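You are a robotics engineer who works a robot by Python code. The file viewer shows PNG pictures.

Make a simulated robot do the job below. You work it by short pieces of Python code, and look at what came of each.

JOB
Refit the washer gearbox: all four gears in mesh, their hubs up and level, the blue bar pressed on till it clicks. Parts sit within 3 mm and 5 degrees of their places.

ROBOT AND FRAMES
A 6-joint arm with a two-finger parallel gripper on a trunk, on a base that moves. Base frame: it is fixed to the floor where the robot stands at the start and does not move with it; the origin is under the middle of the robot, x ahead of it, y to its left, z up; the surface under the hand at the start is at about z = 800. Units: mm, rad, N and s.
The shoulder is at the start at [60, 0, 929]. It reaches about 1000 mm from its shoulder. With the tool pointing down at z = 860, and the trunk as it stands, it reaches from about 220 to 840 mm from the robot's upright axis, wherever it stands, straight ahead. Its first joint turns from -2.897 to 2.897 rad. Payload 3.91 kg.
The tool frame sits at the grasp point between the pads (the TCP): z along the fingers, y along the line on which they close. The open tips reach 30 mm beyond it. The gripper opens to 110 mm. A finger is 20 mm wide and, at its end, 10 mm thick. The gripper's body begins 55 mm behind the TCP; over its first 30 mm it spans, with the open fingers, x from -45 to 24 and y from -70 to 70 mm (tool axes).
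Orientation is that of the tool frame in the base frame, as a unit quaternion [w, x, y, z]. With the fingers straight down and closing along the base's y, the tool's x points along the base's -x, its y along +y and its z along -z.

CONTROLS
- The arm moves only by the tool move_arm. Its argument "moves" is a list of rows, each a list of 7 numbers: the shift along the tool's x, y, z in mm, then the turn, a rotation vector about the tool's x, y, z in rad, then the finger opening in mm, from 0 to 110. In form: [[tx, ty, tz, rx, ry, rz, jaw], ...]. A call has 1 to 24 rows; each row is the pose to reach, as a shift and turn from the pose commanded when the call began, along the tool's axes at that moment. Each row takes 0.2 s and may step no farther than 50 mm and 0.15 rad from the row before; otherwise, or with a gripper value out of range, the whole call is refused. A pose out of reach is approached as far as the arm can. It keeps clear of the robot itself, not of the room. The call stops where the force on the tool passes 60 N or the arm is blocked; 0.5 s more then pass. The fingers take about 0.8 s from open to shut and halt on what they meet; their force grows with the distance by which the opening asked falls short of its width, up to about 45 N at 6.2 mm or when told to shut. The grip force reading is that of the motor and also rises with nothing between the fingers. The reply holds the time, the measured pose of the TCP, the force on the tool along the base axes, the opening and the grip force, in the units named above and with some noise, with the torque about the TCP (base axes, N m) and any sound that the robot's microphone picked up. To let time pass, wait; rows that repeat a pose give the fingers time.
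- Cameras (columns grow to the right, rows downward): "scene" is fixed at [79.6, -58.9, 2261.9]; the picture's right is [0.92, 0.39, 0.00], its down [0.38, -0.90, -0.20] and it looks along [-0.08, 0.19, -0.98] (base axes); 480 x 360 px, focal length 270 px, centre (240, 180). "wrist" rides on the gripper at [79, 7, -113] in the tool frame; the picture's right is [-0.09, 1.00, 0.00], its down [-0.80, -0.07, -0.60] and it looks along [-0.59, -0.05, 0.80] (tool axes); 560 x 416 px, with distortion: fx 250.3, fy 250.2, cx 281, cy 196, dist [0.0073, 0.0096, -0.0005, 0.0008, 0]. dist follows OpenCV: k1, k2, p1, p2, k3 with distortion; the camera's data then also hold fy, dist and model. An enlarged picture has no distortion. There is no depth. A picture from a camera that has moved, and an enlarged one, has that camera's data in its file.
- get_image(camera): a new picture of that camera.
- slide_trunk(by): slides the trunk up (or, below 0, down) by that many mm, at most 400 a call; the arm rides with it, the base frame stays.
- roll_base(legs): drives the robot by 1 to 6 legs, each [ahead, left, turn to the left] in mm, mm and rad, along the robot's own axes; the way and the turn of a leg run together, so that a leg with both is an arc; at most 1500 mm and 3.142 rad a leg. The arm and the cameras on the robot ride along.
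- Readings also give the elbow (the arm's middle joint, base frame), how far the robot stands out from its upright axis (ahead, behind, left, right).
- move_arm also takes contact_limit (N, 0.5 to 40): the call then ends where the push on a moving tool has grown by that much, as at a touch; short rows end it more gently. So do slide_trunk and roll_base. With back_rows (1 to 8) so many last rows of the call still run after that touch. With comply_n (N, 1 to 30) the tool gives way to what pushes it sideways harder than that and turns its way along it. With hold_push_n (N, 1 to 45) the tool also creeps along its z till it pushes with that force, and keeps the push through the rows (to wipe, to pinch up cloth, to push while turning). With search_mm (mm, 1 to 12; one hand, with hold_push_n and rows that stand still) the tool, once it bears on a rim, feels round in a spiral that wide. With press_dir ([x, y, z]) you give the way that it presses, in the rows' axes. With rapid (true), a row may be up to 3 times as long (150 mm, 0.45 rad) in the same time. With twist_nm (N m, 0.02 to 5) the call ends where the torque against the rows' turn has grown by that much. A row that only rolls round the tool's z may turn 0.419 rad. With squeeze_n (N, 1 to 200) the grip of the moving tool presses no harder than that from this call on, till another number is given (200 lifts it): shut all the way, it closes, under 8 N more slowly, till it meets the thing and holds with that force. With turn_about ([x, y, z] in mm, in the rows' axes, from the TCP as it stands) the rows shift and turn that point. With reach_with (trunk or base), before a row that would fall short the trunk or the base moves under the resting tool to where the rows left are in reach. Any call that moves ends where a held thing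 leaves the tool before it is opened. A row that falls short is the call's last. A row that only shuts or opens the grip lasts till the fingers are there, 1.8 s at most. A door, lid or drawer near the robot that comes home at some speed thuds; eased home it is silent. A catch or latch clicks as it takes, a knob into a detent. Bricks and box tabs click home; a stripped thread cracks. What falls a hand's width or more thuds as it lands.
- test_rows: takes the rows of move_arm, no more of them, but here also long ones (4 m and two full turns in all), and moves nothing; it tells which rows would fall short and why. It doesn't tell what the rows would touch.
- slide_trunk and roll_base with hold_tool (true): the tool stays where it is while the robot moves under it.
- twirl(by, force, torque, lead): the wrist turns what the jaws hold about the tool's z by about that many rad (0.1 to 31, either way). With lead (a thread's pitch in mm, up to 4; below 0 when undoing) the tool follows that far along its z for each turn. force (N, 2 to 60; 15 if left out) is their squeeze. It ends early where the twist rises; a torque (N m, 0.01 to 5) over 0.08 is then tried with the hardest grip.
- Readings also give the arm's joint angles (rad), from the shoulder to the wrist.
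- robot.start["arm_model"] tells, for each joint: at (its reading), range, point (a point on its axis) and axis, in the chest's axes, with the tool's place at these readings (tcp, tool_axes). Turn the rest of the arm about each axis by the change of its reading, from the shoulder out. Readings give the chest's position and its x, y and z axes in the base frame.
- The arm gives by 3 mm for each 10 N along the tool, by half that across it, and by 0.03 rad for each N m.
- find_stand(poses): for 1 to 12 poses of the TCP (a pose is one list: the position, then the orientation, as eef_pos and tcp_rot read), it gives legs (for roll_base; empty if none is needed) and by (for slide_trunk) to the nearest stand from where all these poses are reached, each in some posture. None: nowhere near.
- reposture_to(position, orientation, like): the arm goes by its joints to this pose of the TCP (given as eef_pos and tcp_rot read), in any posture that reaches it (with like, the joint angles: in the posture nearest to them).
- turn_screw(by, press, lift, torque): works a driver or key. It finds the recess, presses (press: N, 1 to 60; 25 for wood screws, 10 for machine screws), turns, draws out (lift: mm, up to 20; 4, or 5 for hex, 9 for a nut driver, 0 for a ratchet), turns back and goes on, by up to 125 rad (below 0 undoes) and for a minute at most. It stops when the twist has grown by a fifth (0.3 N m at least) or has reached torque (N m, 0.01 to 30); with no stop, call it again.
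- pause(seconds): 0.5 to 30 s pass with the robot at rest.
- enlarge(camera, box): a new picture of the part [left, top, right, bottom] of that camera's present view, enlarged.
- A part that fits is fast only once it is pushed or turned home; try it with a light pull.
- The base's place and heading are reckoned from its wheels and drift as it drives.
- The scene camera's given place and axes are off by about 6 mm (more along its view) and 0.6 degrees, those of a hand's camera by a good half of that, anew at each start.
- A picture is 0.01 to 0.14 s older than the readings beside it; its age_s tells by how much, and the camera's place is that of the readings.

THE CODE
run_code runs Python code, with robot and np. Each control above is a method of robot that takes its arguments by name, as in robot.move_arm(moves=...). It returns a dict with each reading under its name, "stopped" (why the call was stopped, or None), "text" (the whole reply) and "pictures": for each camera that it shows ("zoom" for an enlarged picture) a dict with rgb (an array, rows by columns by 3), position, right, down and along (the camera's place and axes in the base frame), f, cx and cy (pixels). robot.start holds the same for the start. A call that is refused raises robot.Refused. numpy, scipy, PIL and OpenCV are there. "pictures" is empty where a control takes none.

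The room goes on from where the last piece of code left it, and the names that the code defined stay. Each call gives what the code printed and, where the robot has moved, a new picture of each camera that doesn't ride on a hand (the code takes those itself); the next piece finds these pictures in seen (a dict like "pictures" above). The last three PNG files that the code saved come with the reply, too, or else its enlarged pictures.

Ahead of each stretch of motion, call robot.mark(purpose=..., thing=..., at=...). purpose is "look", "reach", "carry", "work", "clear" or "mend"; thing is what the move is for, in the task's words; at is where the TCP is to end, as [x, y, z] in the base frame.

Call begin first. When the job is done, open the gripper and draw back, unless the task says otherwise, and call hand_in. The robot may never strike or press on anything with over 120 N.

Request:
begin()

```text
The code runs in /workdir/runs/start0.
clock: 0.0
eef_pos: [527.2, 284.7, 1129.7]
tcp_rot: [-0.001, 0.0, 1.0, -0.001]
ft_force: [0.6, -0.5, 0.1]
moment: [-0.04, 0.01, -0.02]
gripper_width: 110.1
finger_force: 0.0
joint angles: [-0.668, 0.539, 0.0, 0.862, 0.0, 1.74, 0.668]
elbow: [199.7, 111.4, 1323.5]
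trunk travel left (down, up): [-344.0, 196.0]
robot x, y, heading: [-1.6, 1.4, -0.002]
stands out: [577.0, 280.0, 387.0, 280.0]
chest position: [0.3, 1.4, 927.8]
chest axes: [[1.0, 0.0, -0.0009], [0.0, 1.0, -0.001], [0.0009, 0.001, 1.0]]
at 0 s; pictures: scene
```

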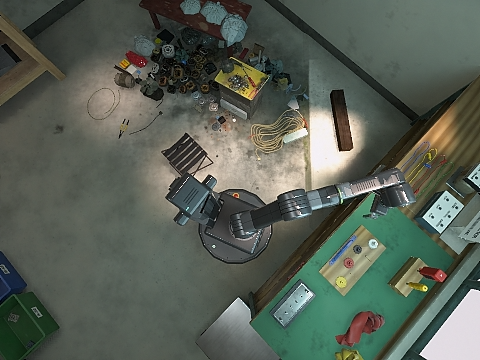

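```python
print(robot.start.keys())
print(robot.start['arm_model'])
from PIL import Image
def save(p,n): Image.fromarray(p['rgb']).save(n)
z=robot.enlarge(camera='scene',box=[260,200,460,350]); print(z['text'])
p=z['pictures']['zoom']; print({k:v for k,v in p.items() if k!='rgb'}, p['rgb'].shape); save(p,'a.png')
w=robot.get_image(camera='wrist'); p=w['pictures']['wrist']; print({k:v for k,v in p.items() if k!='rgb'}); save(p,'b.png'); w0=p
```

```text
dict_keys(['stopped', 'text', 'clock', 'eef_pos', 'tcp_rot', 'ft_force', 'moment', 'gripper_width', 'finger_force', 'joint angles', 'elbow', 'trunk travel left (down, up)', 'robot x, y, heading', 'stands out', 'chest position', 'chest axes', 'pictures', 'arm_model'])
{'at': [-0.66759, 0.53966, 0.0, 0.86219, 0.0, 1.73974, 0.66759], 'range': [[-2.86234, 2.86234], [-1.46608, 2.05949], [0.0, 0.0], [0.03491, 2.6529], [-2.86234, 2.86234], [-2.00713, 2.00713], [-3.00197, 3.00197]], 'point': [[59.3, -0.8, -179.8], [59.1, -0.9, 0.2], [111.1, 40.0, 110.9], [198.6, 108.9, 395.0], [294.4, 184.5, 365.2], [524.2, 282.7, 406.7], [524.3, 282.8, 336.7]], 'axis': [[0.0009, 0.001, -1.0], [-0.6191, 0.7853, 0.0002], [0.0, 0.0, 0.0], [-0.6191, 0.7853, 0.0002], [0.774, 0.6101, 0.1694], [-0.6191, 0.7853, 0.0001], [0.0009, 0.0009, -1.0]], 'slides': [False, False, False, False, False, False, False], 'tcp': [524.4, 282.9, 201.7], 'tool_axes': [[-1.0, 0.0001, -0.0009], [0.0001, 1.0, 0.0009], [0.0009, 0.0009, -1.0]]}
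2.40 times; it has an f, cx and cy of its own
{'position': array([  79.6,  -58.9, 2261.9]), 'right': array([0.9203, 0.3913, 0.    ]), 'down': array([ 0.3831, -0.901 , -0.2035]), 'along': array([-0.0796,  0.1873, -0.9791]), 'f': 646.9, 'cx': -48.0, 'cy': -48.0, 'age_s': 0.112} (360, 480, 3)
{'position': array([ 447.7,  293.1, 1242.2]), 'right': array([ 0.0874,  0.9962, -0.0014]), 'down': array([ 0.8021, -0.0695,  0.5931]), 'along': array([ 0.5908, -0.0529, -0.8051]), 'f': 250.3, 'cx': 281.0, 'cy': 196.0, 'fy': 250.2, 'dist': array([ 0.0073,  0.0096, -0.0005,  0.0008,  0.    ]), 'model': 'radial', 'age_s': 0.099}
at 0 s; pictures: a.png, b.png
```

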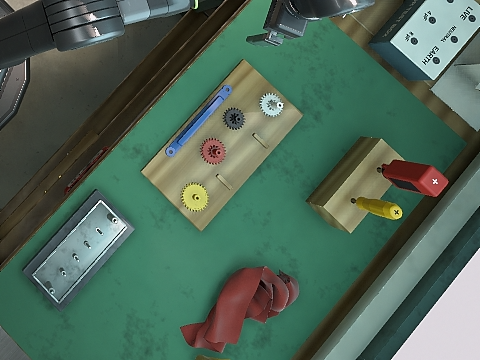

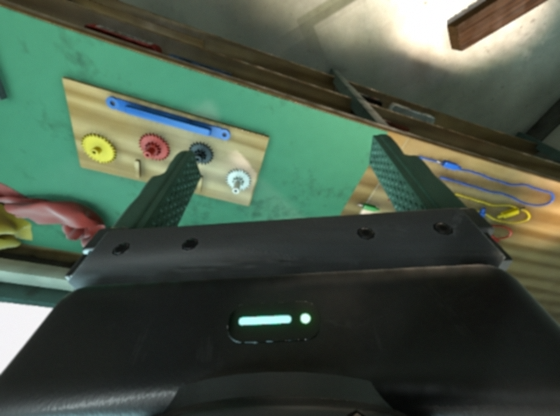

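```python
def zoom(cam,box,n=None,scale=1):
    z=robot.enlarge(camera=cam,box=box); p=z['pictures']['zoom']
    if n:
        im=Image.fromarray(p['rgb']); 
        if scale!=1: im=im.resize((int(im.width*scale),int(im.height*scale)),Image.LANCZOS)
        im.save(n)
    return p
sA=zoom('scene',[260,272,330,332],'a.png',2)
sB=zoom('scene',[312,250,372,300],'b.png',2)
sC=zoom('scene',[330,222,390,272],'c.png',2)
for p in (sA,sB,sC): print({k:v for k,v in p.items() if k!='rgb'}, p['rgb'].shape)
```

```text
{'position': array([  79.6,  -58.9, 2261.9]), 'right': array([0.9203, 0.3913, 0.    ]), 'down': array([ 0.3831, -0.901 , -0.2035]), 'along': array([-0.0796,  0.1873, -0.9791]), 'f': 1617.3, 'cx': -90.0, 'cy': -552.0, 'age_s': 0.112} (360, 480, 3)
{'position': array([  79.6,  -58.9, 2261.9]), 'right': array([0.9203, 0.3913, 0.    ]), 'down': array([ 0.3831, -0.901 , -0.2035]), 'along': array([-0.0796,  0.1873, -0.9791]), 'f': 1940.8, 'cx': -494.4, 'cy': -504.0, 'age_s': 0.112} (360, 480, 3)
{'position': array([  79.6,  -58.9, 2261.9]), 'right': array([0.9203, 0.3913, 0.    ]), 'down': array([ 0.3831, -0.901 , -0.2035]), 'along': array([-0.0796,  0.1873, -0.9791]), 'f': 1940.8, 'cx': -624.0, 'cy': -302.4, 'age_s': 0.112} (360, 480, 3)
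at 0 s; pictures: a.png, b.png, c.png
```

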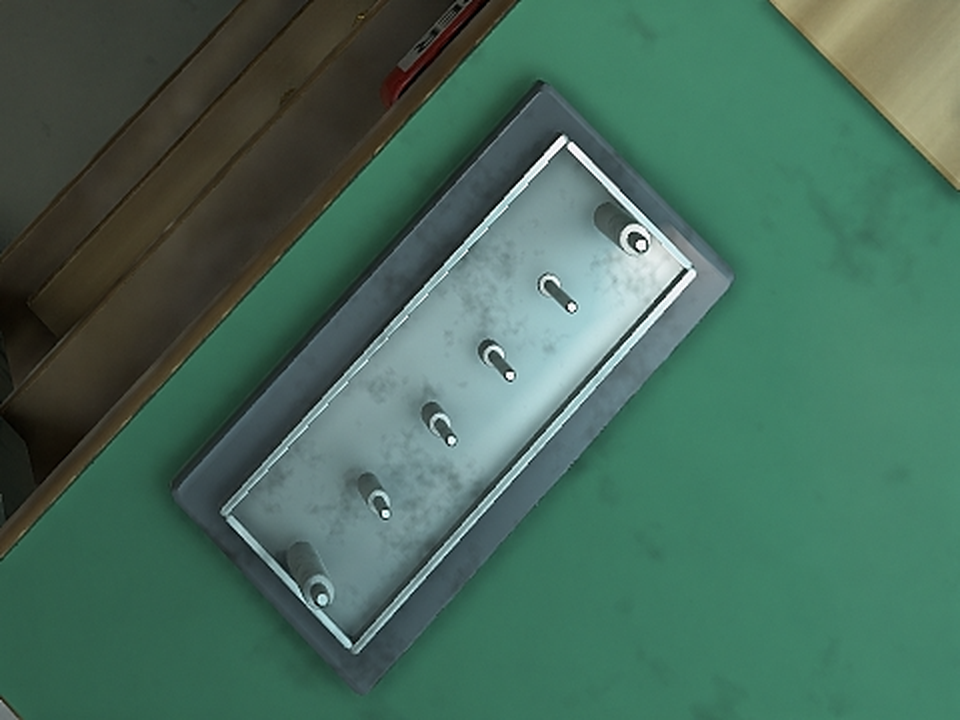

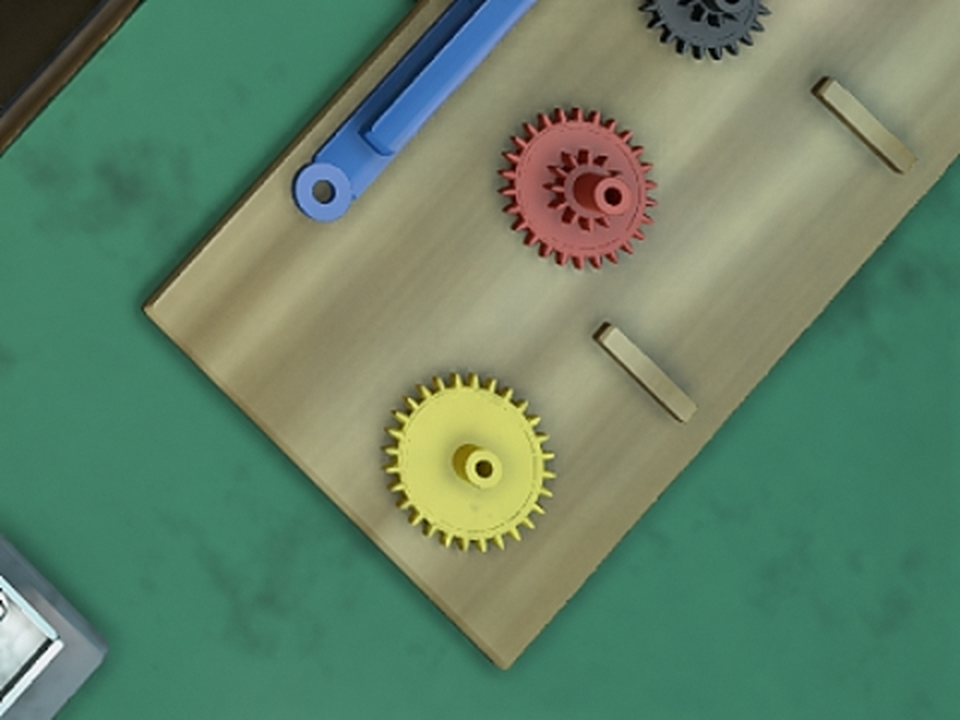

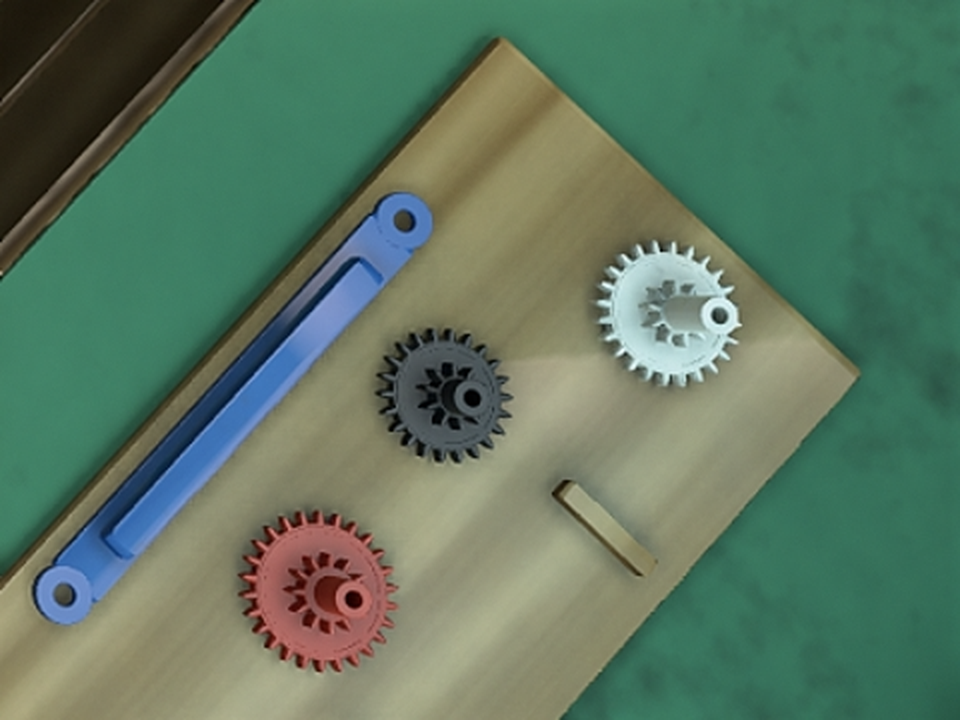

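```python
def ray(p,u,v):
    if 'dist' in p and p.get('dist') is not None:
        import cv2
        K=np.array([[p['f'],0,p['cx']],[0,p['fy'],p['cy']],[0,0,1]])
        x,y=cv2.undistortPoints(np.array([[[u,v]]],float),K,np.array(p['dist']))[0,0]
    else:
        x=(u-p['cx'])/p['f']; y=(v-p['cy'])/p.get('fy',p['f'])
    d=p['along']+x*p['right']+y*p['down']; return p['position'],d/np.linalg.norm(d)
def hit(p,u,v,z):
    o,d=ray(p,u,v); return o+d*(z-o[2])/d[2]
def proj(p,X):
    d=np.asarray(X,float)-p['position']; zz=d@p['along']; x=d@p['right']/zz; y=d@p['down']/zz
    if 'dist' in p:
        k1,k2,p1,p2,k3=p['dist']; r2=x*x+y*y; s=1+k1*r2+k2*r2*r2
        x,y=x*s+2*p1*x*y+p2*(r2+2*x*x), y*s+p1*(r2+2*y*y)+2*p2*x*y
    return np.stack([p['cx']+p['f']*x,p['cy']+p.get('fy',p['f'])*y],-1)
np.set_printoptions(precision=1,suppress=True)
for n,(u,v) in dict(postA=(610,217),s1=(549,285),s2=(489,350),s3=(432,413),s4=(369,484),postB=(302,556)).items(): print(n,hit(sA,u/2,v/2,815))
for n,(u,v) in dict(yel=(469,462),red=(578,188),bar1=(323,191)).items(): print(n,hit(sB,u/2,v/2,815))
for n,(u,v) in dict(red=(318,591),blk=(443,395),wh=(668,313),bar1=(64,595),bar2=(404,220)).items(): print(n,hit(sC,u/2,v/2,815))
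wA=zoom('wrist',[70,110,180,190],'a.png',2)
wB=zoom('wrist',[165,120,275,200],'b.png',2)
print({k:v for k,v in wA.items() if k!='rgb'}, wA['rgb'].shape)
```

```text
postA [ 490.5 -174.8  815. ]
s1 [ 476.2 -210.1  815. ]
s2 [ 462.  -243.8  815. ]
s3 [ 448.8 -276.   815. ]
s4 [ 434.5 -311.8  815. ]
postB [ 419.  -348.4  815. ]
yel [642.8 -68.4 815. ]
red [648.9  35.  815. ]
bar1 [565.3  -1.6 815. ]
red [648.6  35.  815. ]
blk [668.7 117.4 815. ]
wh [734.9 176.9 815. ]
bar1 [565.4  -1.9 815. ]
bar2 [636.5 170.9 815. ]
{'position': array([ 447.7,  293.1, 1242.2]), 'right': array([ 0.1,  1. , -0. ]), 'down': array([ 0.8, -0.1,  0.6]), 'along': array([ 0.6, -0.1, -0.8]), 'f': 1290.9, 'cx': 1079.8, 'cy': 442.9, 'age_s': 0.099} (414, 560, 3)
at 0 s; pictures: a.png, b.png
```

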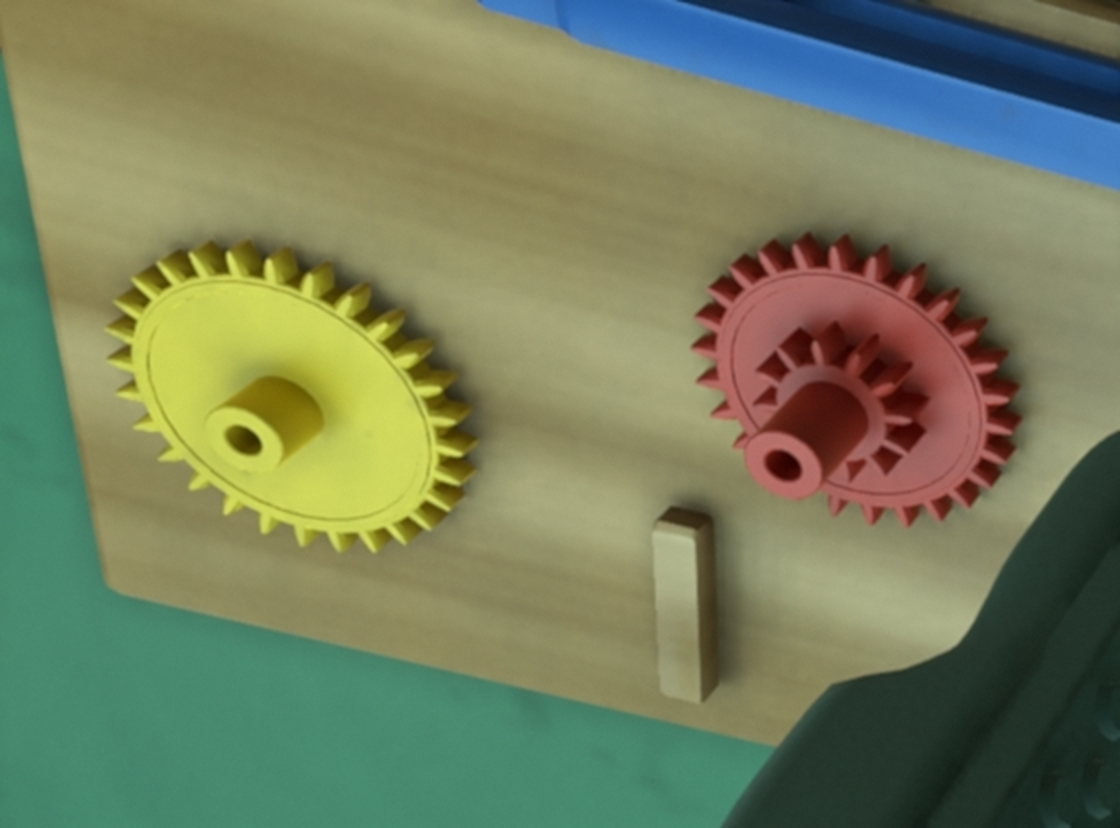

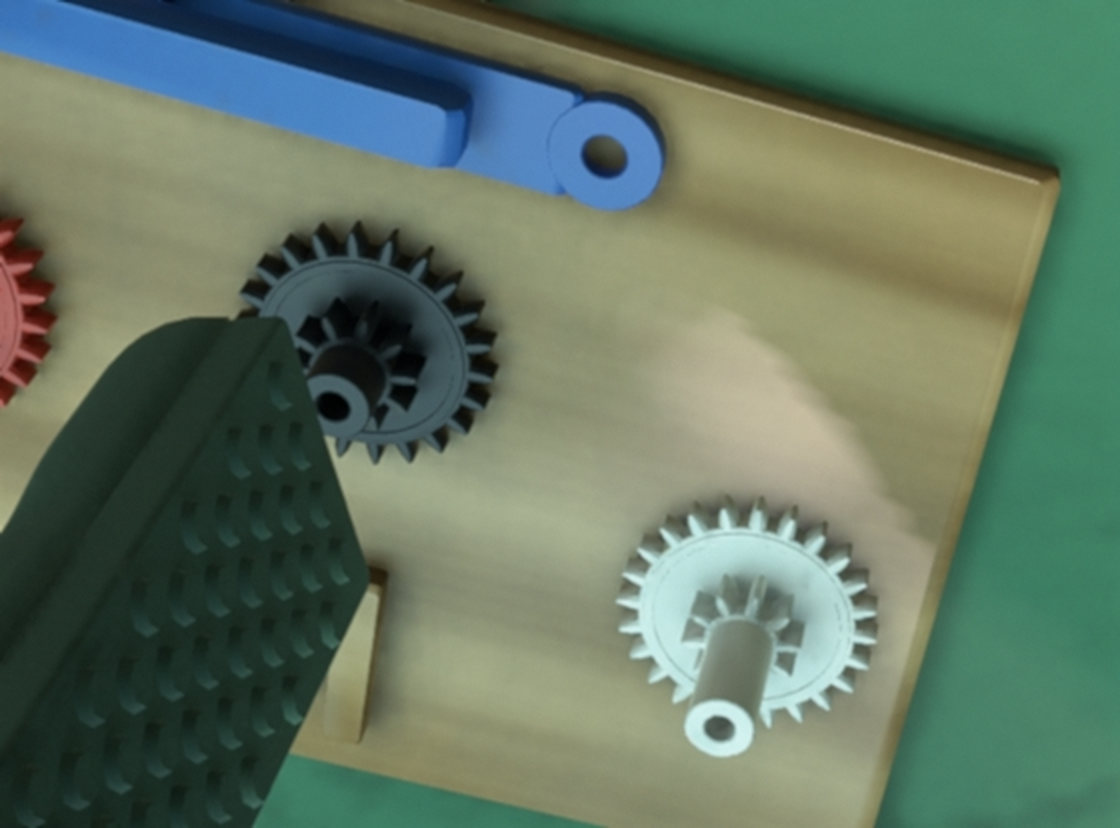

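```python
def tri(obs):
    A=np.zeros((3,3)); b=np.zeros(3); R=[]
    for p,u,v in obs:
        o,d=ray(p,u,v); M=np.eye(3)-np.outer(d,d); A+=M; b+=M@o; R.append((o,M))
    X=np.linalg.solve(A,b); return X,[round(float(np.linalg.norm(M@(X-o))),2) for o,M in R]
def h(p,u,v): return (p,(u+.5)/2-.5,(v+.5)/2-.5)
print('yel',tri([h(sB,483,468),h(wA,243,438)]))
print('red',tri([h(sB,612,195),h(wA,784,464)]))
print('blk',tri([h(sC,472,398),h(wB,334,406)]))
print('wh',tri([h(sC,720,315),h(wB,720,728)]))
print('bar2',tri([h(sC,404,220),h(wB,605,155)]))
print('corner',tri([h(sC,499,39),h(wB,1058,178)]))
print('corner2',tri([h(sB,505,668),h(wA,108,588)]))
sD=zoom('scene',[262,279,322,324],'a.png',2)
wC=zoom('wrist',[90,80,240,160],'b.png',2)
sE=zoom('scene',[200,150,440,360],'c.png',2)
```

```text
yel (array([634.9, -68.5, 824.7]), [8.48, 8.48])
red (array([642.1,  35.2, 838.3]), [8.53, 8.53])
blk (array([665.3, 117.8, 824.4]), [8.64, 8.64])
wh (array([738.3, 177.9, 829.2]), [7.35, 7.35])
bar2 (array([630.4, 172. , 804.1]), [9.38, 9.38])
corner (array([651.2, 252.3, 781.9]), [9.29, 9.29])
corner2 (array([ 671.8, -129.2,  804.2]), [8.06, 8.06])
at 0 s; pictures: a.png, b.png, c.png
```

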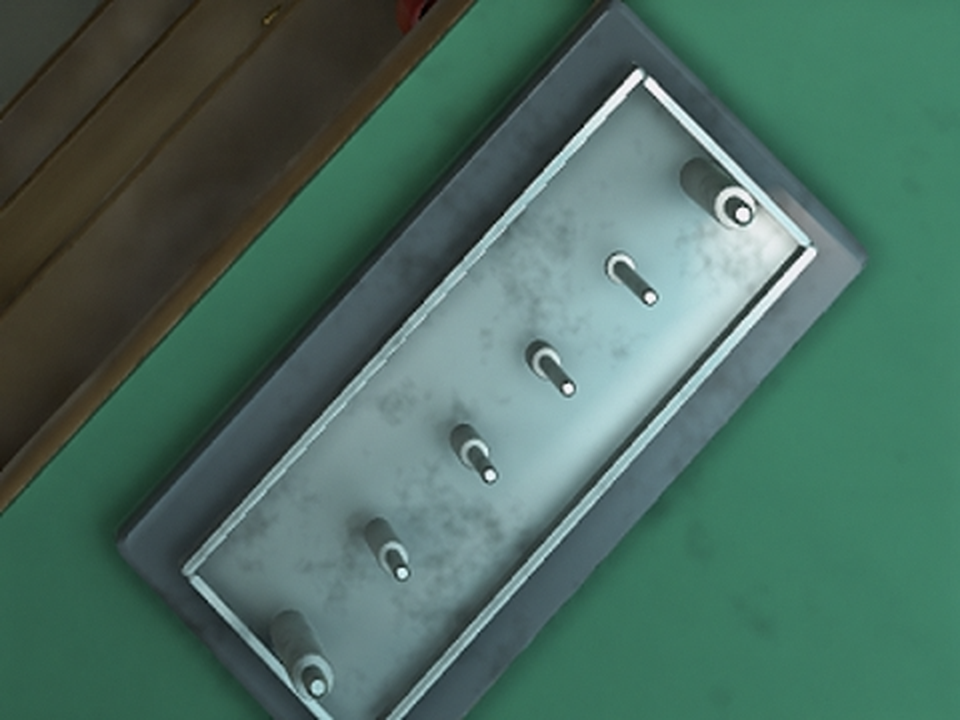

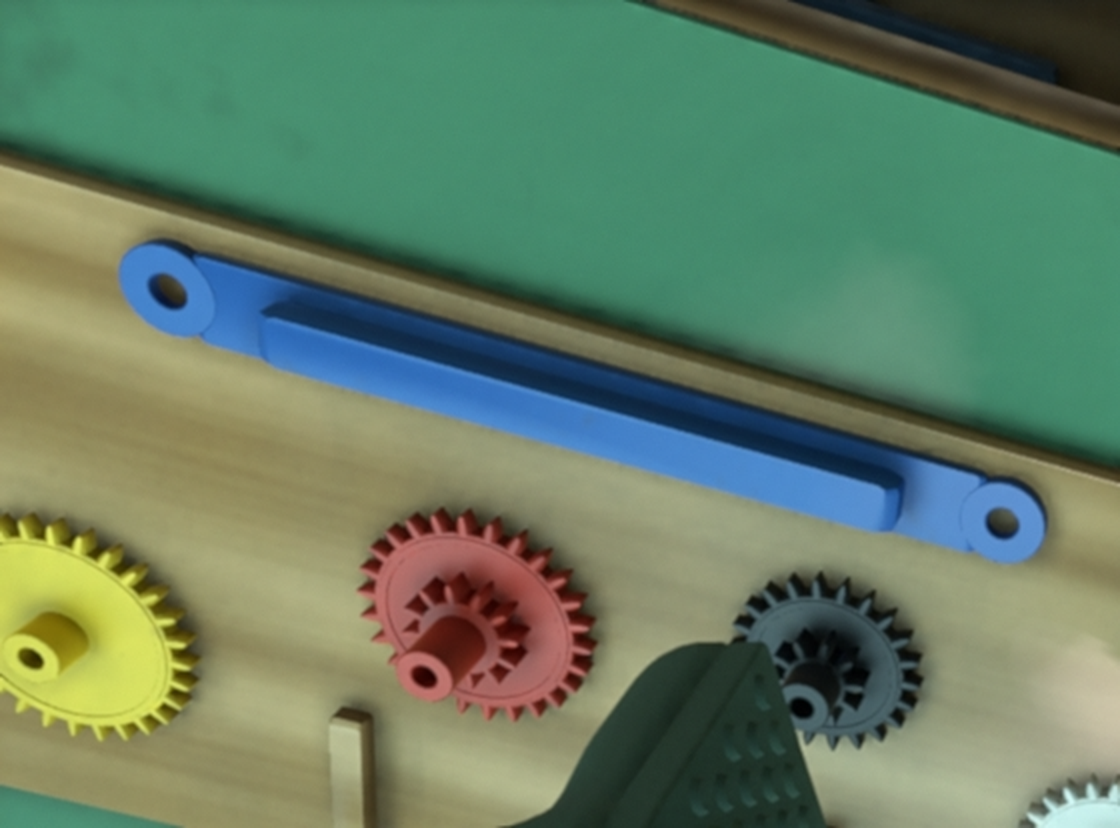

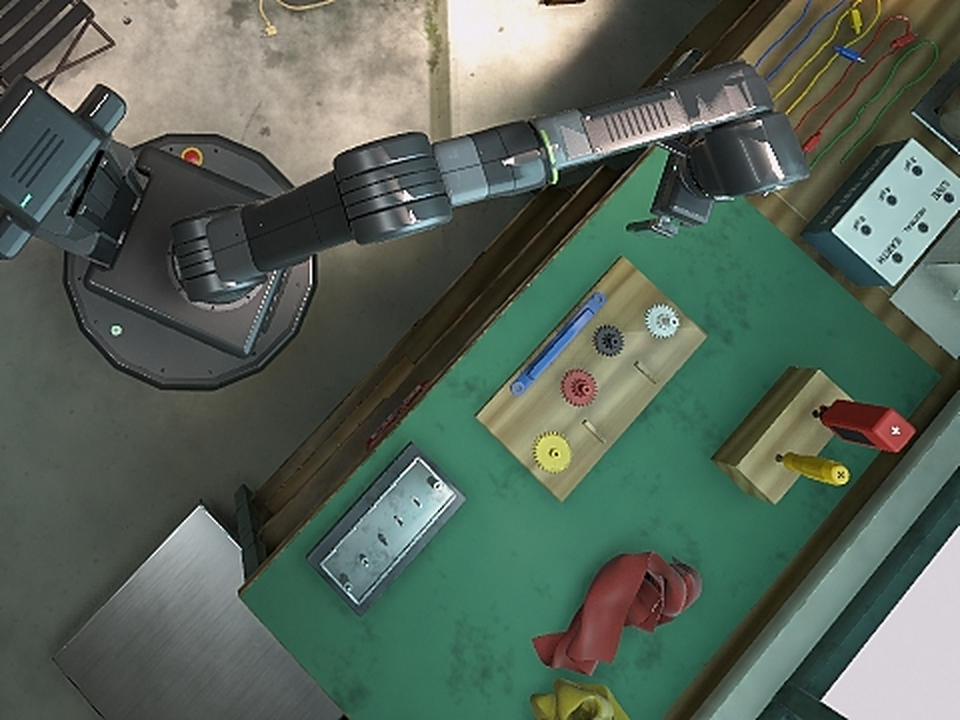

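```python
from scipy.spatial.transform import Rotation as Rot
import cv2
np.set_printoptions(precision=3,suppress=True)
def Rq(q): return Rot.from_quat([q[1],q[2],q[3],q[0]]).as_matrix()
r=robot.get_image(camera='wrist'); print(r['text']); print(r.keys())
for i in range(4):
    p=robot.get_image(camera='wrist')['pictures']['wrist']; print(p['position'].tolist(),p['right'].tolist(),p['down'].tolist(),p['along'].tolist())
R0=Rq(robot.start['tcp_rot']); P0=np.array(robot.start['eef_pos'])
print(robot.start['tcp_rot'],robot.start['eef_pos'])
print(R0.T@(w0['position']-P0), R0.T@np.stack([w0['right'],w0['down'],w0['along']],1))
fL=zoom('wrist',[110,140,230,240],'a.png',2); fR=zoom('wrist',[355,125,475,225],'b.png',2)
for p,s in ((fL,-1),(fR,1)):
    for x in (-10,10): print(s,x,proj(p,P0+R0@[x,s*55,30])*2)
```

```text
taken
dict_keys(['stopped', 'text', 'taken', 'pictures'])
[447.7, 293.1, 1242.2] [0.0874, 0.9962, -0.0014] [0.8021, -0.0695, 0.5931] [0.5908, -0.0529, -0.8051]
[447.7, 293.1, 1242.2] [0.0874, 0.9962, -0.0014] [0.8021, -0.0695, 0.5931] [0.5908, -0.0529, -0.8051]
[447.7, 293.1, 1242.2] [0.0874, 0.9962, -0.0014] [0.8021, -0.0695, 0.5931] [0.5908, -0.0529, -0.8051]
[447.7, 293.1, 1242.2] [0.0874, 0.9962, -0.0014] [0.8021, -0.0695, 0.5931] [0.5908, -0.0529, -0.8051]
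[-0.001, 0.0, 1.0, -0.001] [527.2, 284.7, 1129.7]
[  79.725    8.175 -112.357] [[-0.087 -0.801 -0.592]
 [ 0.996 -0.071 -0.051]
 [-0.001 -0.595  0.804]]
-1 -10 [806.049 362.092]
-1 10 [733.463 146.075]
1 -10 [140.603 384.907]
1 10 [169.693 152.77 ]
at 0 s; pictures: a.png, b.png
```

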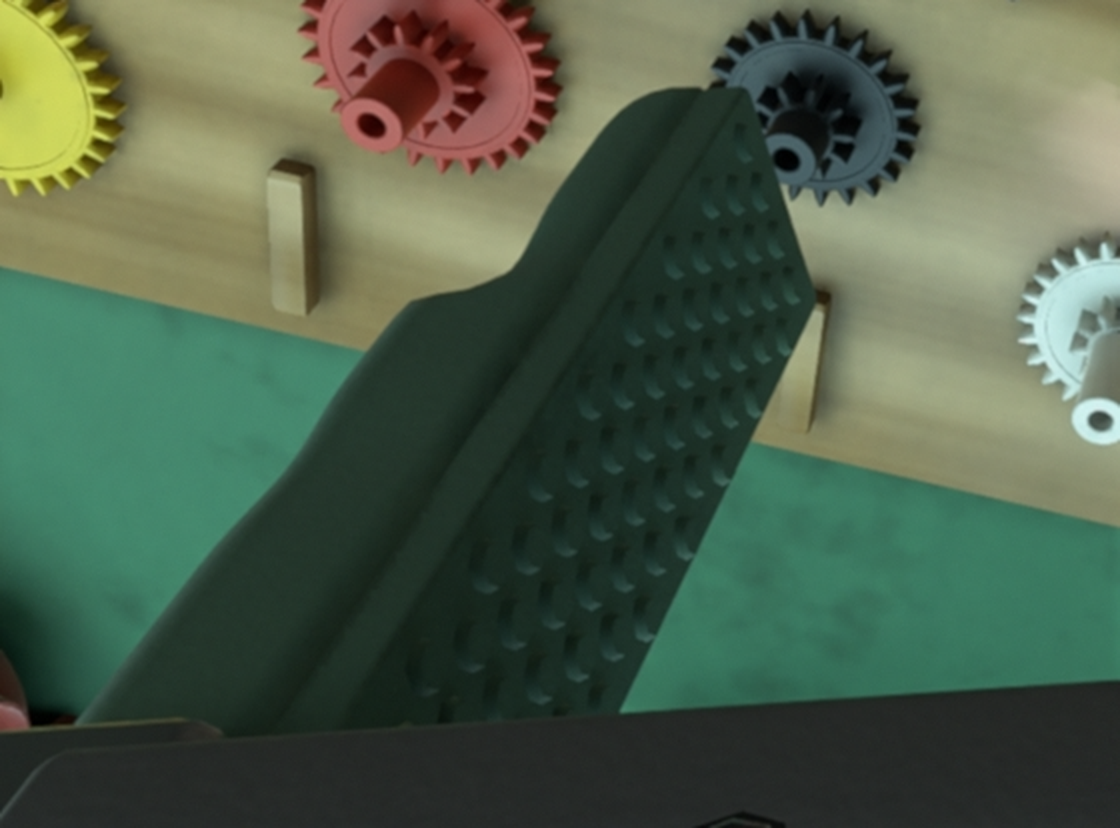

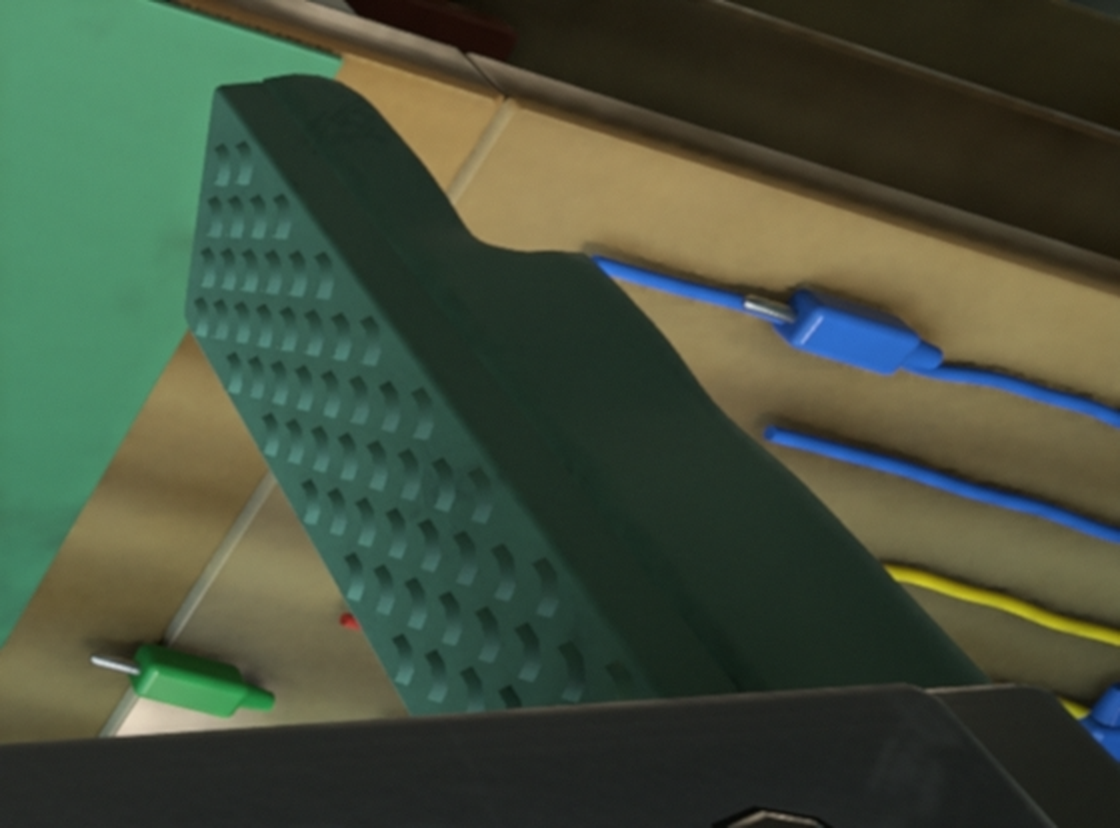

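```python
import time,datetime
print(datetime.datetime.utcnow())
from scipy import ndimage as ndi, optimize as opt
from PIL import ImageDraw
def zoom_at(pw,X,half=47,cam='wrist'):
    u,v=proj(pw,X); H,W=pw['rgb'].shape[:2]; hv=half*H/W
    u=min(max(u,half),W-half); v=min(max(v,hv),H-hv)
    return zoom(cam,[int(round(u-half)),int(round(v-hv)),int(round(u+half)),int(round(v+hv))])
def montage(ps,n,cols=3,marks=None,scale=1):
    ims=[Image.fromarray(p['rgb'] if isinstance(p,dict) else p) for p in ps]
    if scale!=1: ims=[i.resize((int(i.width*scale),int(i.height*scale)),Image.LANCZOS) for i in ims]
    if marks:
        for im,m in zip(ims,marks):
            d=ImageDraw.Draw(im)
            if m is not None:
                for u,v in np.reshape(m,(-1,2)):
                    u=(u+.5)*scale-.5; v=(v+.5)*scale-.5; d.point([(round(u),round(v))],fill=(255,0,255))
    W=max(i.width for i in ims); H=max(i.height for i in ims); rows=(len(ims)+cols-1)//cols
    M=Image.new('RGB',(W*min(cols,len(ims)),H*rows))
    for k,i in enumerate(ims): M.paste(i,((k%cols)*W,(k//cols)*H))
    M.save(n)
def samp(p,X,sig=0.7):
    uv=proj(p,X); im=ndi.gaussian_filter(p['rgb'].astype(float),(sig,sig,0))
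    return np.stack([ndi.map_coordinates(im[...,c],[uv[...,1],uv[...,0]],order=1,mode='nearest') for c in range(3)],-1)
def ortho(p,C,half=35,res=8,yaw=0):
    g=(np.arange(int(2*half*res))+.5)/res-half
    a,b=np.meshgrid(g,-g); c,s=np.cos(yaw),np.sin(yaw)
    X=np.stack([C[0]+c*a-s*b,C[1]+s*a+c*b,np.full_like(a,C[2])],-1)
    return samp(p,X,0.4).clip(0,255).astype(np.uint8)
def circ(C,r,n=120):
    t=np.linspace(0,2*np.pi,n,endpoint=False); return np.asarray(C)+r*np.stack([np.cos(t),np.sin(t),0*t],1)
def fitcircle(p,C,r,w=1.2,n=90,its=3,search=0):
    C=np.array(C,float); t=np.linspace(0,2*np.pi,n,endpoint=False); e=np.stack([np.cos(t),np.sin(t),0*t],1)
    if search:
        g=np.arange(-search,search+.01,.25); a,b=np.meshgrid(g,g); Cs=C+np.stack([a,b,0*a],-1).reshape(-1,3)
        d=np.linalg.norm(samp(p,Cs[:,None]+e[::2]*(r+.4))-samp(p,Cs[:,None]+e[::2]*(r-.4)),axis=-1)
        C=Cs[np.argmax(np.sqrt(d).mean(1))]
    for it in range(its):
        s=np.linspace(r-w,r+w,61); I=samp(p,C+e[:,None]*s[None,:,None])
        G=np.linalg.norm(ndi.gaussian_filter1d(I,2.5,axis=1,order=1,mode='nearest'),axis=-1); k=G.argmax(1)
        Q=C+e*s[k][:,None]
        f=opt.least_squares(lambda x:np.linalg.norm(Q[:,:2]-x[:2],axis=1)-x[2],[C[0],C[1],r],loss='cauchy',f_scale=.08)
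        C[:2]=f.x[:2]; r=f.x[2]; w=max(.6,w*.7)
    return C,r,float(np.median(abs(f.fun)))
g0=dict(yel=hit(*h(wA,243,438),830),red=hit(*h(wA,784,464),842),blk=hit(*h(wB,334,406),836),wh=hit(*h(wB,720,728),848),bar2=hit(*h(wB,605,155),813),bar1=hit(*h(wC,167,290),813))
V0={k:zoom_at(w0,X) for k,X in g0.items()}
mk=[]
for k,X in g0.items():
    C,r,e=fitcircle(V0[k],X,11 if 'bar' in k else 7); C2,r2,e2=fitcircle(V0[k],C,4.3 if 'bar' in k else 3,w=.8); print(k,C,r,e,C2-C,r2,e2)
    mk.append(np.r_[proj(V0[k],circ(C,r,60)),proj(V0[k],circ(C2,r2,30))])
montage(list(V0.values()),'a.png',3,mk)
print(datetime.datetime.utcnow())
```

```text
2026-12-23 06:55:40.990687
yel [623.733 -61.563 830.   ] 6.192807180712673 0.09207540489038335 [-0.053 -0.123  0.   ] 2.920227036307606 0.043970053631896766
red [631.354  38.641 842.   ] 6.358582866987275 0.11332611726970399 [-0.064 -0.083  0.   ] 3.0023339345386617 0.039958467198023095
blk [649.765 122.694 836.   ] 6.0422697767146305 0.1011541177671531 [ 0.223 -0.201  0.   ] 2.996442079731333 0.051005184308188234
wh [717.121 181.03  848.   ] 6.489938095530097 0.057695318928105976 [0.024 0.033 0.   ] 2.9539007383702383 0.0380368989159483
bar2 [617.094 174.855 813.   ] 10.049779212507676 0.07516855969366087 [0.02  0.018 0.   ] 4.050435124546689 0.05000475446369701
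bar1 [547.252   1.29  813.   ] 9.958804572942723 0.0649543526392824 [0.143 0.221 0.   ] 3.994724414924084 0.04233607022674324
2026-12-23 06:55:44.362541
at 0 s; pictures: a.png
```

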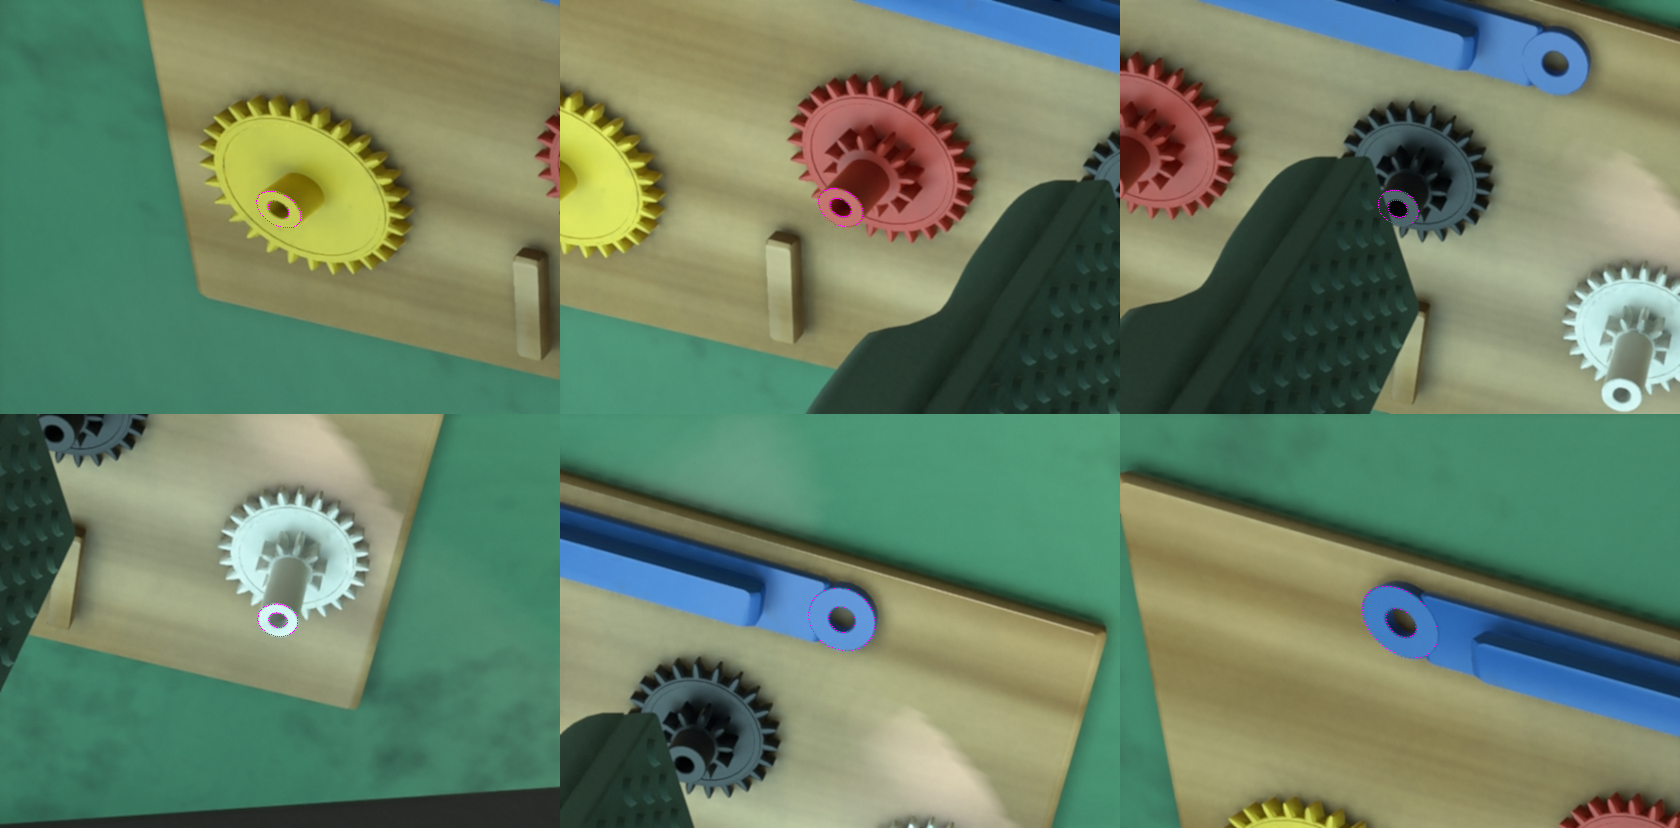

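```python
RD=np.diag([-1.,1,-1])
def Ry(yaw): return Rot.from_rotvec([0,0,yaw]).as_matrix()@RD
S=dict(P=np.array(robot.start['eef_pos'],float),R=RD.copy(),jaw=110.)
LOG=[]
def mkrows(pts,R1,jaw,step=40,minrows=2,hold=0,rot_end=1.0,jaw_start=0.0):
    from scipy.interpolate import PchipInterpolator
    P=np.array([S['P']]+[np.array(p,float) for p in pts]); d=np.r_[0,np.cumsum(np.linalg.norm(np.diff(P,axis=0),axis=1)+1e-6)]
    f=PchipInterpolator(d/d[-1],P); rv=Rot.from_matrix(S['R'].T@R1).as_rotvec()
    n=max(minrows,int(np.ceil(d[-1]/step)))
    while True:
        t=np.arange(1,n+1)/n; s=0.4*t+0.6*(3*t*t-2*t**3)
        T=(f(s)-S['P'])@S['R']; sr=np.clip(s/rot_end,0,1); sj=np.clip((s-jaw_start)/(1-jaw_start),0,1)
        rows=np.c_[T,sr[:,None]*rv,S['jaw']+(jaw-S['jaw'])*sj]
        dd=np.diff(np.r_[np.zeros((1,7)),rows],axis=0)
        if np.linalg.norm(dd[:,:3],axis=1).max()<=min(48,step*1.3) and np.linalg.norm(dd[:,3:6],axis=1).max()<=0.14: break
        n+=1
    rows=rows.tolist(); rows+= [rows[-1]]*hold
    return rows
def meas(r): return np.array(r['eef_pos'],float),Rq(r['tcp_rot'])
def yawof(R): return float(np.arctan2(-R[1,0],-R[0,0]))
def brief(r):
    P,R=meas(r); print('t',r['clock'],'pos',P,'cmd',S['P'],'yaw %.2f'%np.degrees(yawof(R)),'z',R[:,2],'F',r['ft_force'],'M',r['moment'],'w',r['gripper_width'],r['finger_force'],'stop',r['stopped'])
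def go(pts,yaw=None,jaw=None,R=None,step=40,minrows=2,hold=0,rot_end=1.0,jaw_start=0.0,**kw):
    R1=R if R is not None else (S['R'] if yaw is None else Ry(yaw)); jaw=S['jaw'] if jaw is None else jaw
    rows=mkrows(pts,R1,jaw,step,minrows,hold,rot_end,jaw_start)
    r=robot.move_arm(moves=rows,**kw)
    if r['stopped']: S['P'],S['R']=meas(r)
    else: S['P']=np.array(pts[-1],float); S['R']=R1
    S['jaw']=jaw; LOG.append(({k:v for k,v in r.items() if k!='pictures'},S['P'].copy(),S['R'].copy())); brief(r); return r
def wpic(): return robot.get_image(camera='wrist')['pictures']['wrist']
YAW=np.radians(68.0)
print(robot.test_rows(moves=[(( np.array([718,181,860])-S['P'])@S['R']).tolist()+[0,0,-YAW,40]])['text'])
robot.mark(purpose='reach',thing='white gear',at=[718,181,864])
r=go([[640,205,1040]],yaw=0.65,jaw=72)
print(r['text'], r['pictures'].keys())
w1=wpic(); save(w1,'a.png'); r1=r
print(meas(r)[1].T@(w1['position']-meas(r)[0]))
```

```text
every row is in reach
t 1.7 pos [ 639.8  206.4 1039.3] cmd [ 640.  205. 1040.] yaw 37.20 z [-0.004 -0.001 -1.   ] F [0.4, -0.3, -0.6] M [-0.01, 0.04, 0.03] w 72.1 0.0 stop None
clock: 1.7
eef_pos: [639.8, 206.4, 1039.3]
tcp_rot: [-0.002, -0.319, 0.948, 0.0]
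ft_force: [0.4, -0.3, -0.6]
moment: [-0.01, 0.04, 0.03]
gripper_width: 72.1
finger_force: 0.0
joint angles: [-0.447, 0.728, 0.0, 0.812, 0.0, 1.602, -0.202]
elbow: [281.4, 108.7, 1283.3]
joints allow a turn about the tool's z of: [3.142, -2.793]
trunk travel left (down, up): [-344.0, 196.0]
robot x, y, heading: [-1.6, 1.4, -0.002]
stands out: [693.0, 280.0, 311.0, 280.0]
chest position: [1.3, 0.4, 929.4]
chest axes: [[1.0, 0.0, -0.0016], [0.0, 1.0, -0.0009], [0.0016, 0.0009, 1.0]] dict_keys([])
[  78.576    5.848 -112.496]
at 2 s; pictures: scene, a.png
```

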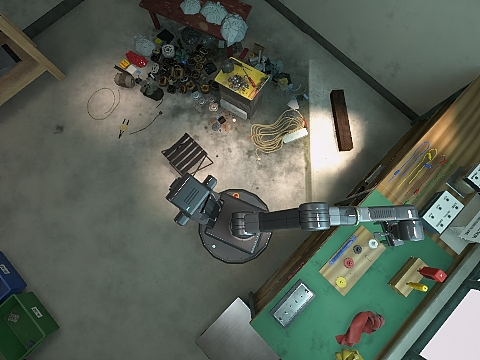

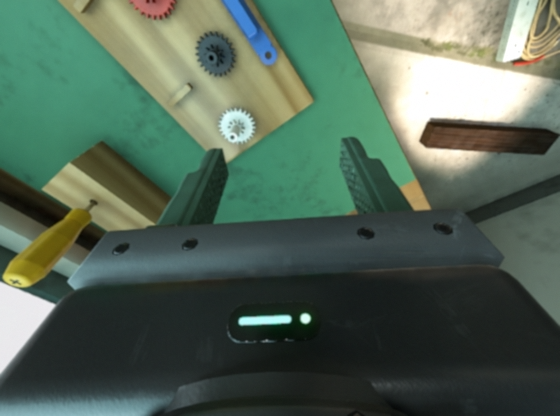

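```python
def camR(p):
    M=np.stack([p['right'],p['down'],p['along']],1); U,_,Vt=np.linalg.svd(M); return U@Vt
RTC=RD.T@camR(w0); PTC=np.array([79.,7,-113])
def toolpose(p):
    R=camR(p)@RTC.T; return p['position']-R@PTC,R
print(toolpose(w0),toolpose(w1))
V1={k:zoom_at(w1,g0[k]) for k in ('wh','blk','bar2')}
mk=[]
for k in V1:
    X=g0[k]
    C,r,e=fitcircle(V1[k],X,10 if 'bar' in k else 6.4,search=8); C2,r2,e2=fitcircle(V1[k],C,4. if 'bar' in k else 3,w=.8); print(k,C,r,e,C2-C,r2,e2)
    mk.append(np.r_[proj(V1[k],circ(C,r,60)),proj(V1[k],circ(C2,r2,30))])
montage(list(V1.values()),'a.png',3,mk)
P1,R1=toolpose(w1)
f1=[zoom_at(w1,P1+R1@[0,s*36,15]) for s in (-1,1)]
montage(f1,'b.png',2,[proj(p,[P1+R1@[x,s*36,z] for x in(-10,10) for z in np.arange(-10,30.1,1)]) for p,s in zip(f1,(-1,1))],scale=1.5)
```

```text
(array([ 526.7,  286.1, 1129.2]), array([[-1.,  0.,  0.],
       [-0.,  1.,  0.],
       [ 0., -0., -1.]])) (array([ 641.313,  205.975, 1039.165]), array([[-0.798, -0.603, -0.   ],
       [-0.603,  0.798,  0.002],
       [-0.001,  0.001, -1.   ]]))
wh [718.005 180.184 848.   ] 6.556068305384989 0.06033853510965681 [-0.009 -0.01   0.   ] 3.0156690815251714 0.029718443856867394
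blk [651.217 120.535 836.   ] 6.194529498649232 0.03395282281535472 [ 0.102 -0.084  0.   ] 3.1452101487843116 0.02339413473633889
bar2 [618.258 173.376 813.   ] 10.081591687967894 0.060973829115698486 [0.071 0.093 0.   ] 4.111886460799467 0.03886746857913659
at 2 s; pictures: a.png, b.png
```

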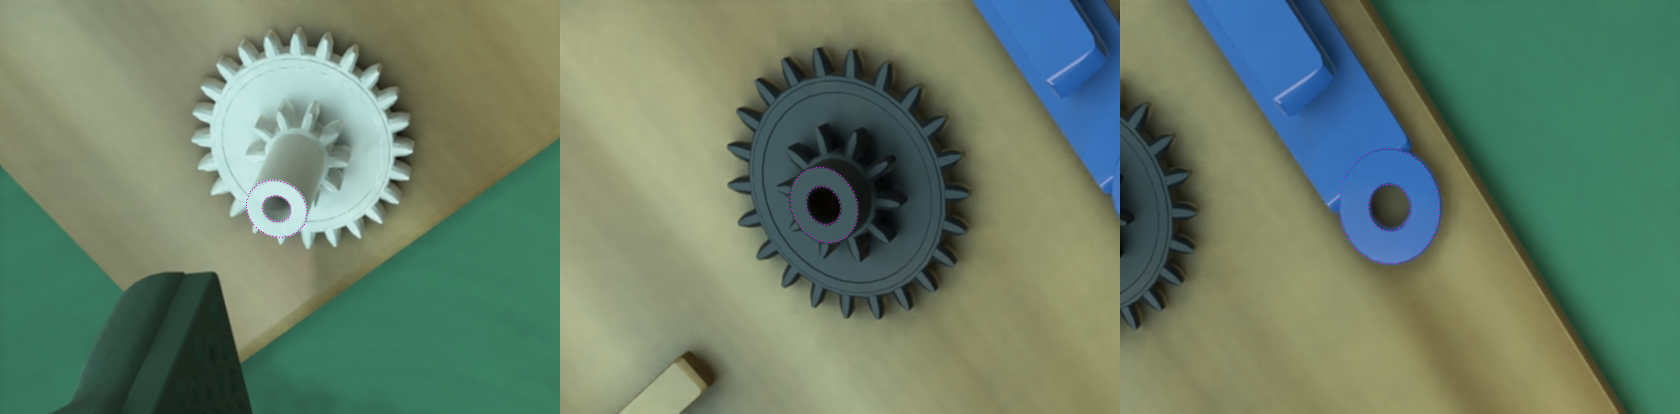

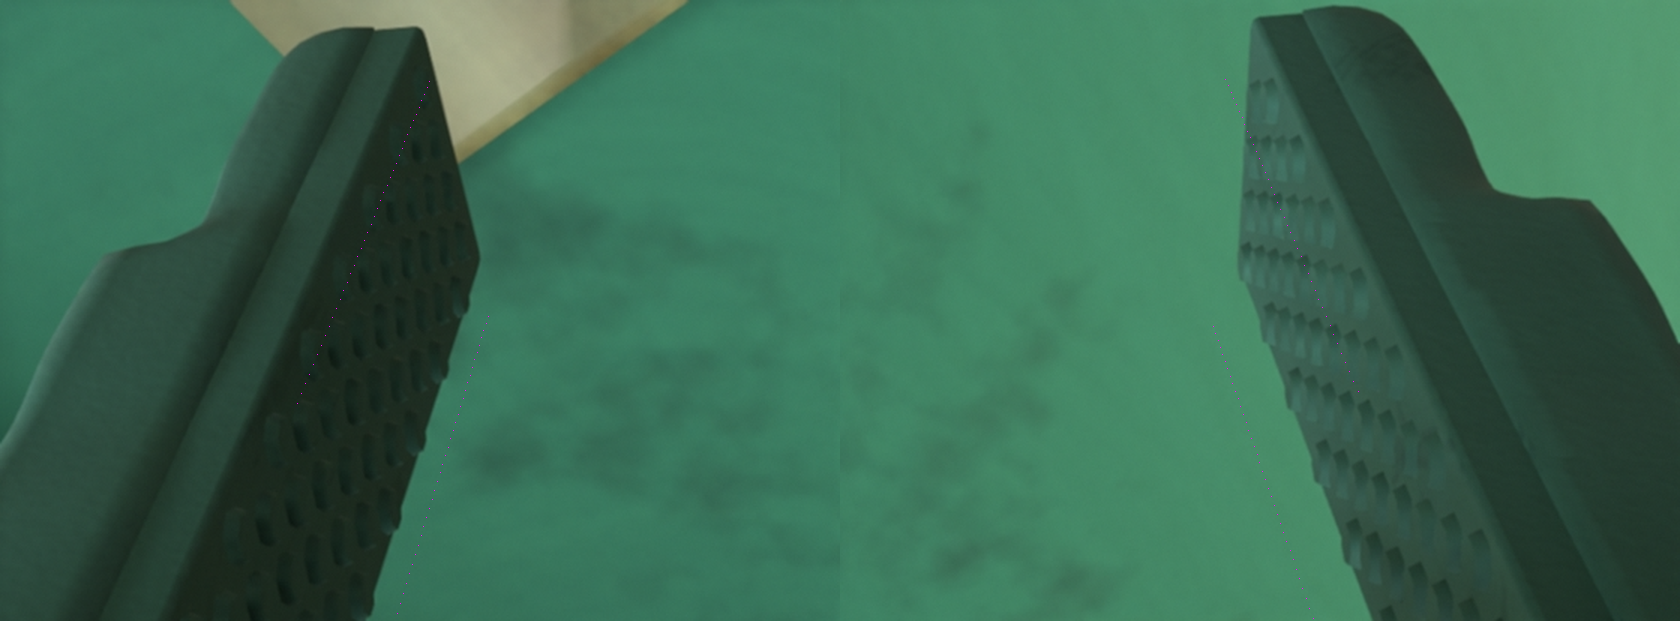

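```python
OBS=[]  # (view id, picture pose, name, normalized xy)
def addobs(vid,p,name,X):
    d=camR(p).T@(np.asarray(X)-p['position']); OBS.append((vid,p['position'].copy(),camR(p),name,d[:2]/d[2]))
def ringc(p,X,k,search=0):
    C,r,e=fitcircle(p,X,10 if 'bar' in k else 6.3,search=search); C2,r2,e2=fitcircle(p,C,4. if 'bar' in k else 3,w=.8)
    return (C+C2)/2,(r,r2,e,e2,np.linalg.norm(C-C2))
for vid,V in ((0,V0),(1,V1)):
    for k,p in V.items():
        C,info=ringc(p,g0[k],k,search=0 if vid==0 else 6); addobs(vid,p,k,C)
for k in V1:
    A=np.zeros((3,3)); b=np.zeros(3)
    for o in OBS:
        if o[3]==k:
            d=o[2]@np.r_[o[4],1]; d/=np.linalg.norm(d); M=np.eye(3)-np.outer(d,d); A+=M; b+=M@o[1]
    print(k,np.linalg.solve(A,b))
r=go([[705,184,965],[718,180,910]],yaw=YAW,jaw=34,rot_end=.85)
w2=wpic(); save(w2,'a.png'); print(toolpose(w2))
V2={k:zoom_at(w2,g0[k]) for k in ('wh','blk','bar2')}
mk=[]
for k,p in V2.items():
    C,info=ringc(p,g0[k],k,search=7); print(k,C,np.array(info)); mk.append(np.r_[proj(p,circ(C,info[0],60)),proj(p,circ(C,info[1],30))])
montage(list(V2.values()),'b.png',3,mk)
```

```text
wh [719.249 180.271 845.103]
blk [652.989 119.728 829.528]
bar2 [618.915 173.57  808.361]
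t 4.0 pos [715.6 180.4 909.6] cmd [718. 180. 910.] yaw 67.83 z [-0.003 -0.002 -1.   ] F [0.1, 0.0, -0.5] M [-0.01, 0.02, -0.01] w 34.2 0.1 stop None
(array([716.668, 181.225, 910.02 ]), array([[-0.378, -0.926, -0.002],
       [-0.926,  0.378,  0.003],
       [-0.002,  0.003, -1.   ]]))
wh [716.347 180.392 848.   ] [6.656 3.029 0.055 0.019 0.007]
blk [650.964 118.919 836.   ] [6.409 2.971 0.137 0.175 0.172]
bar2 [617.231 172.27  813.   ] [10.214  4.006  0.044  0.02   0.074]
at 4 s; pictures: scene, a.png, b.png
```

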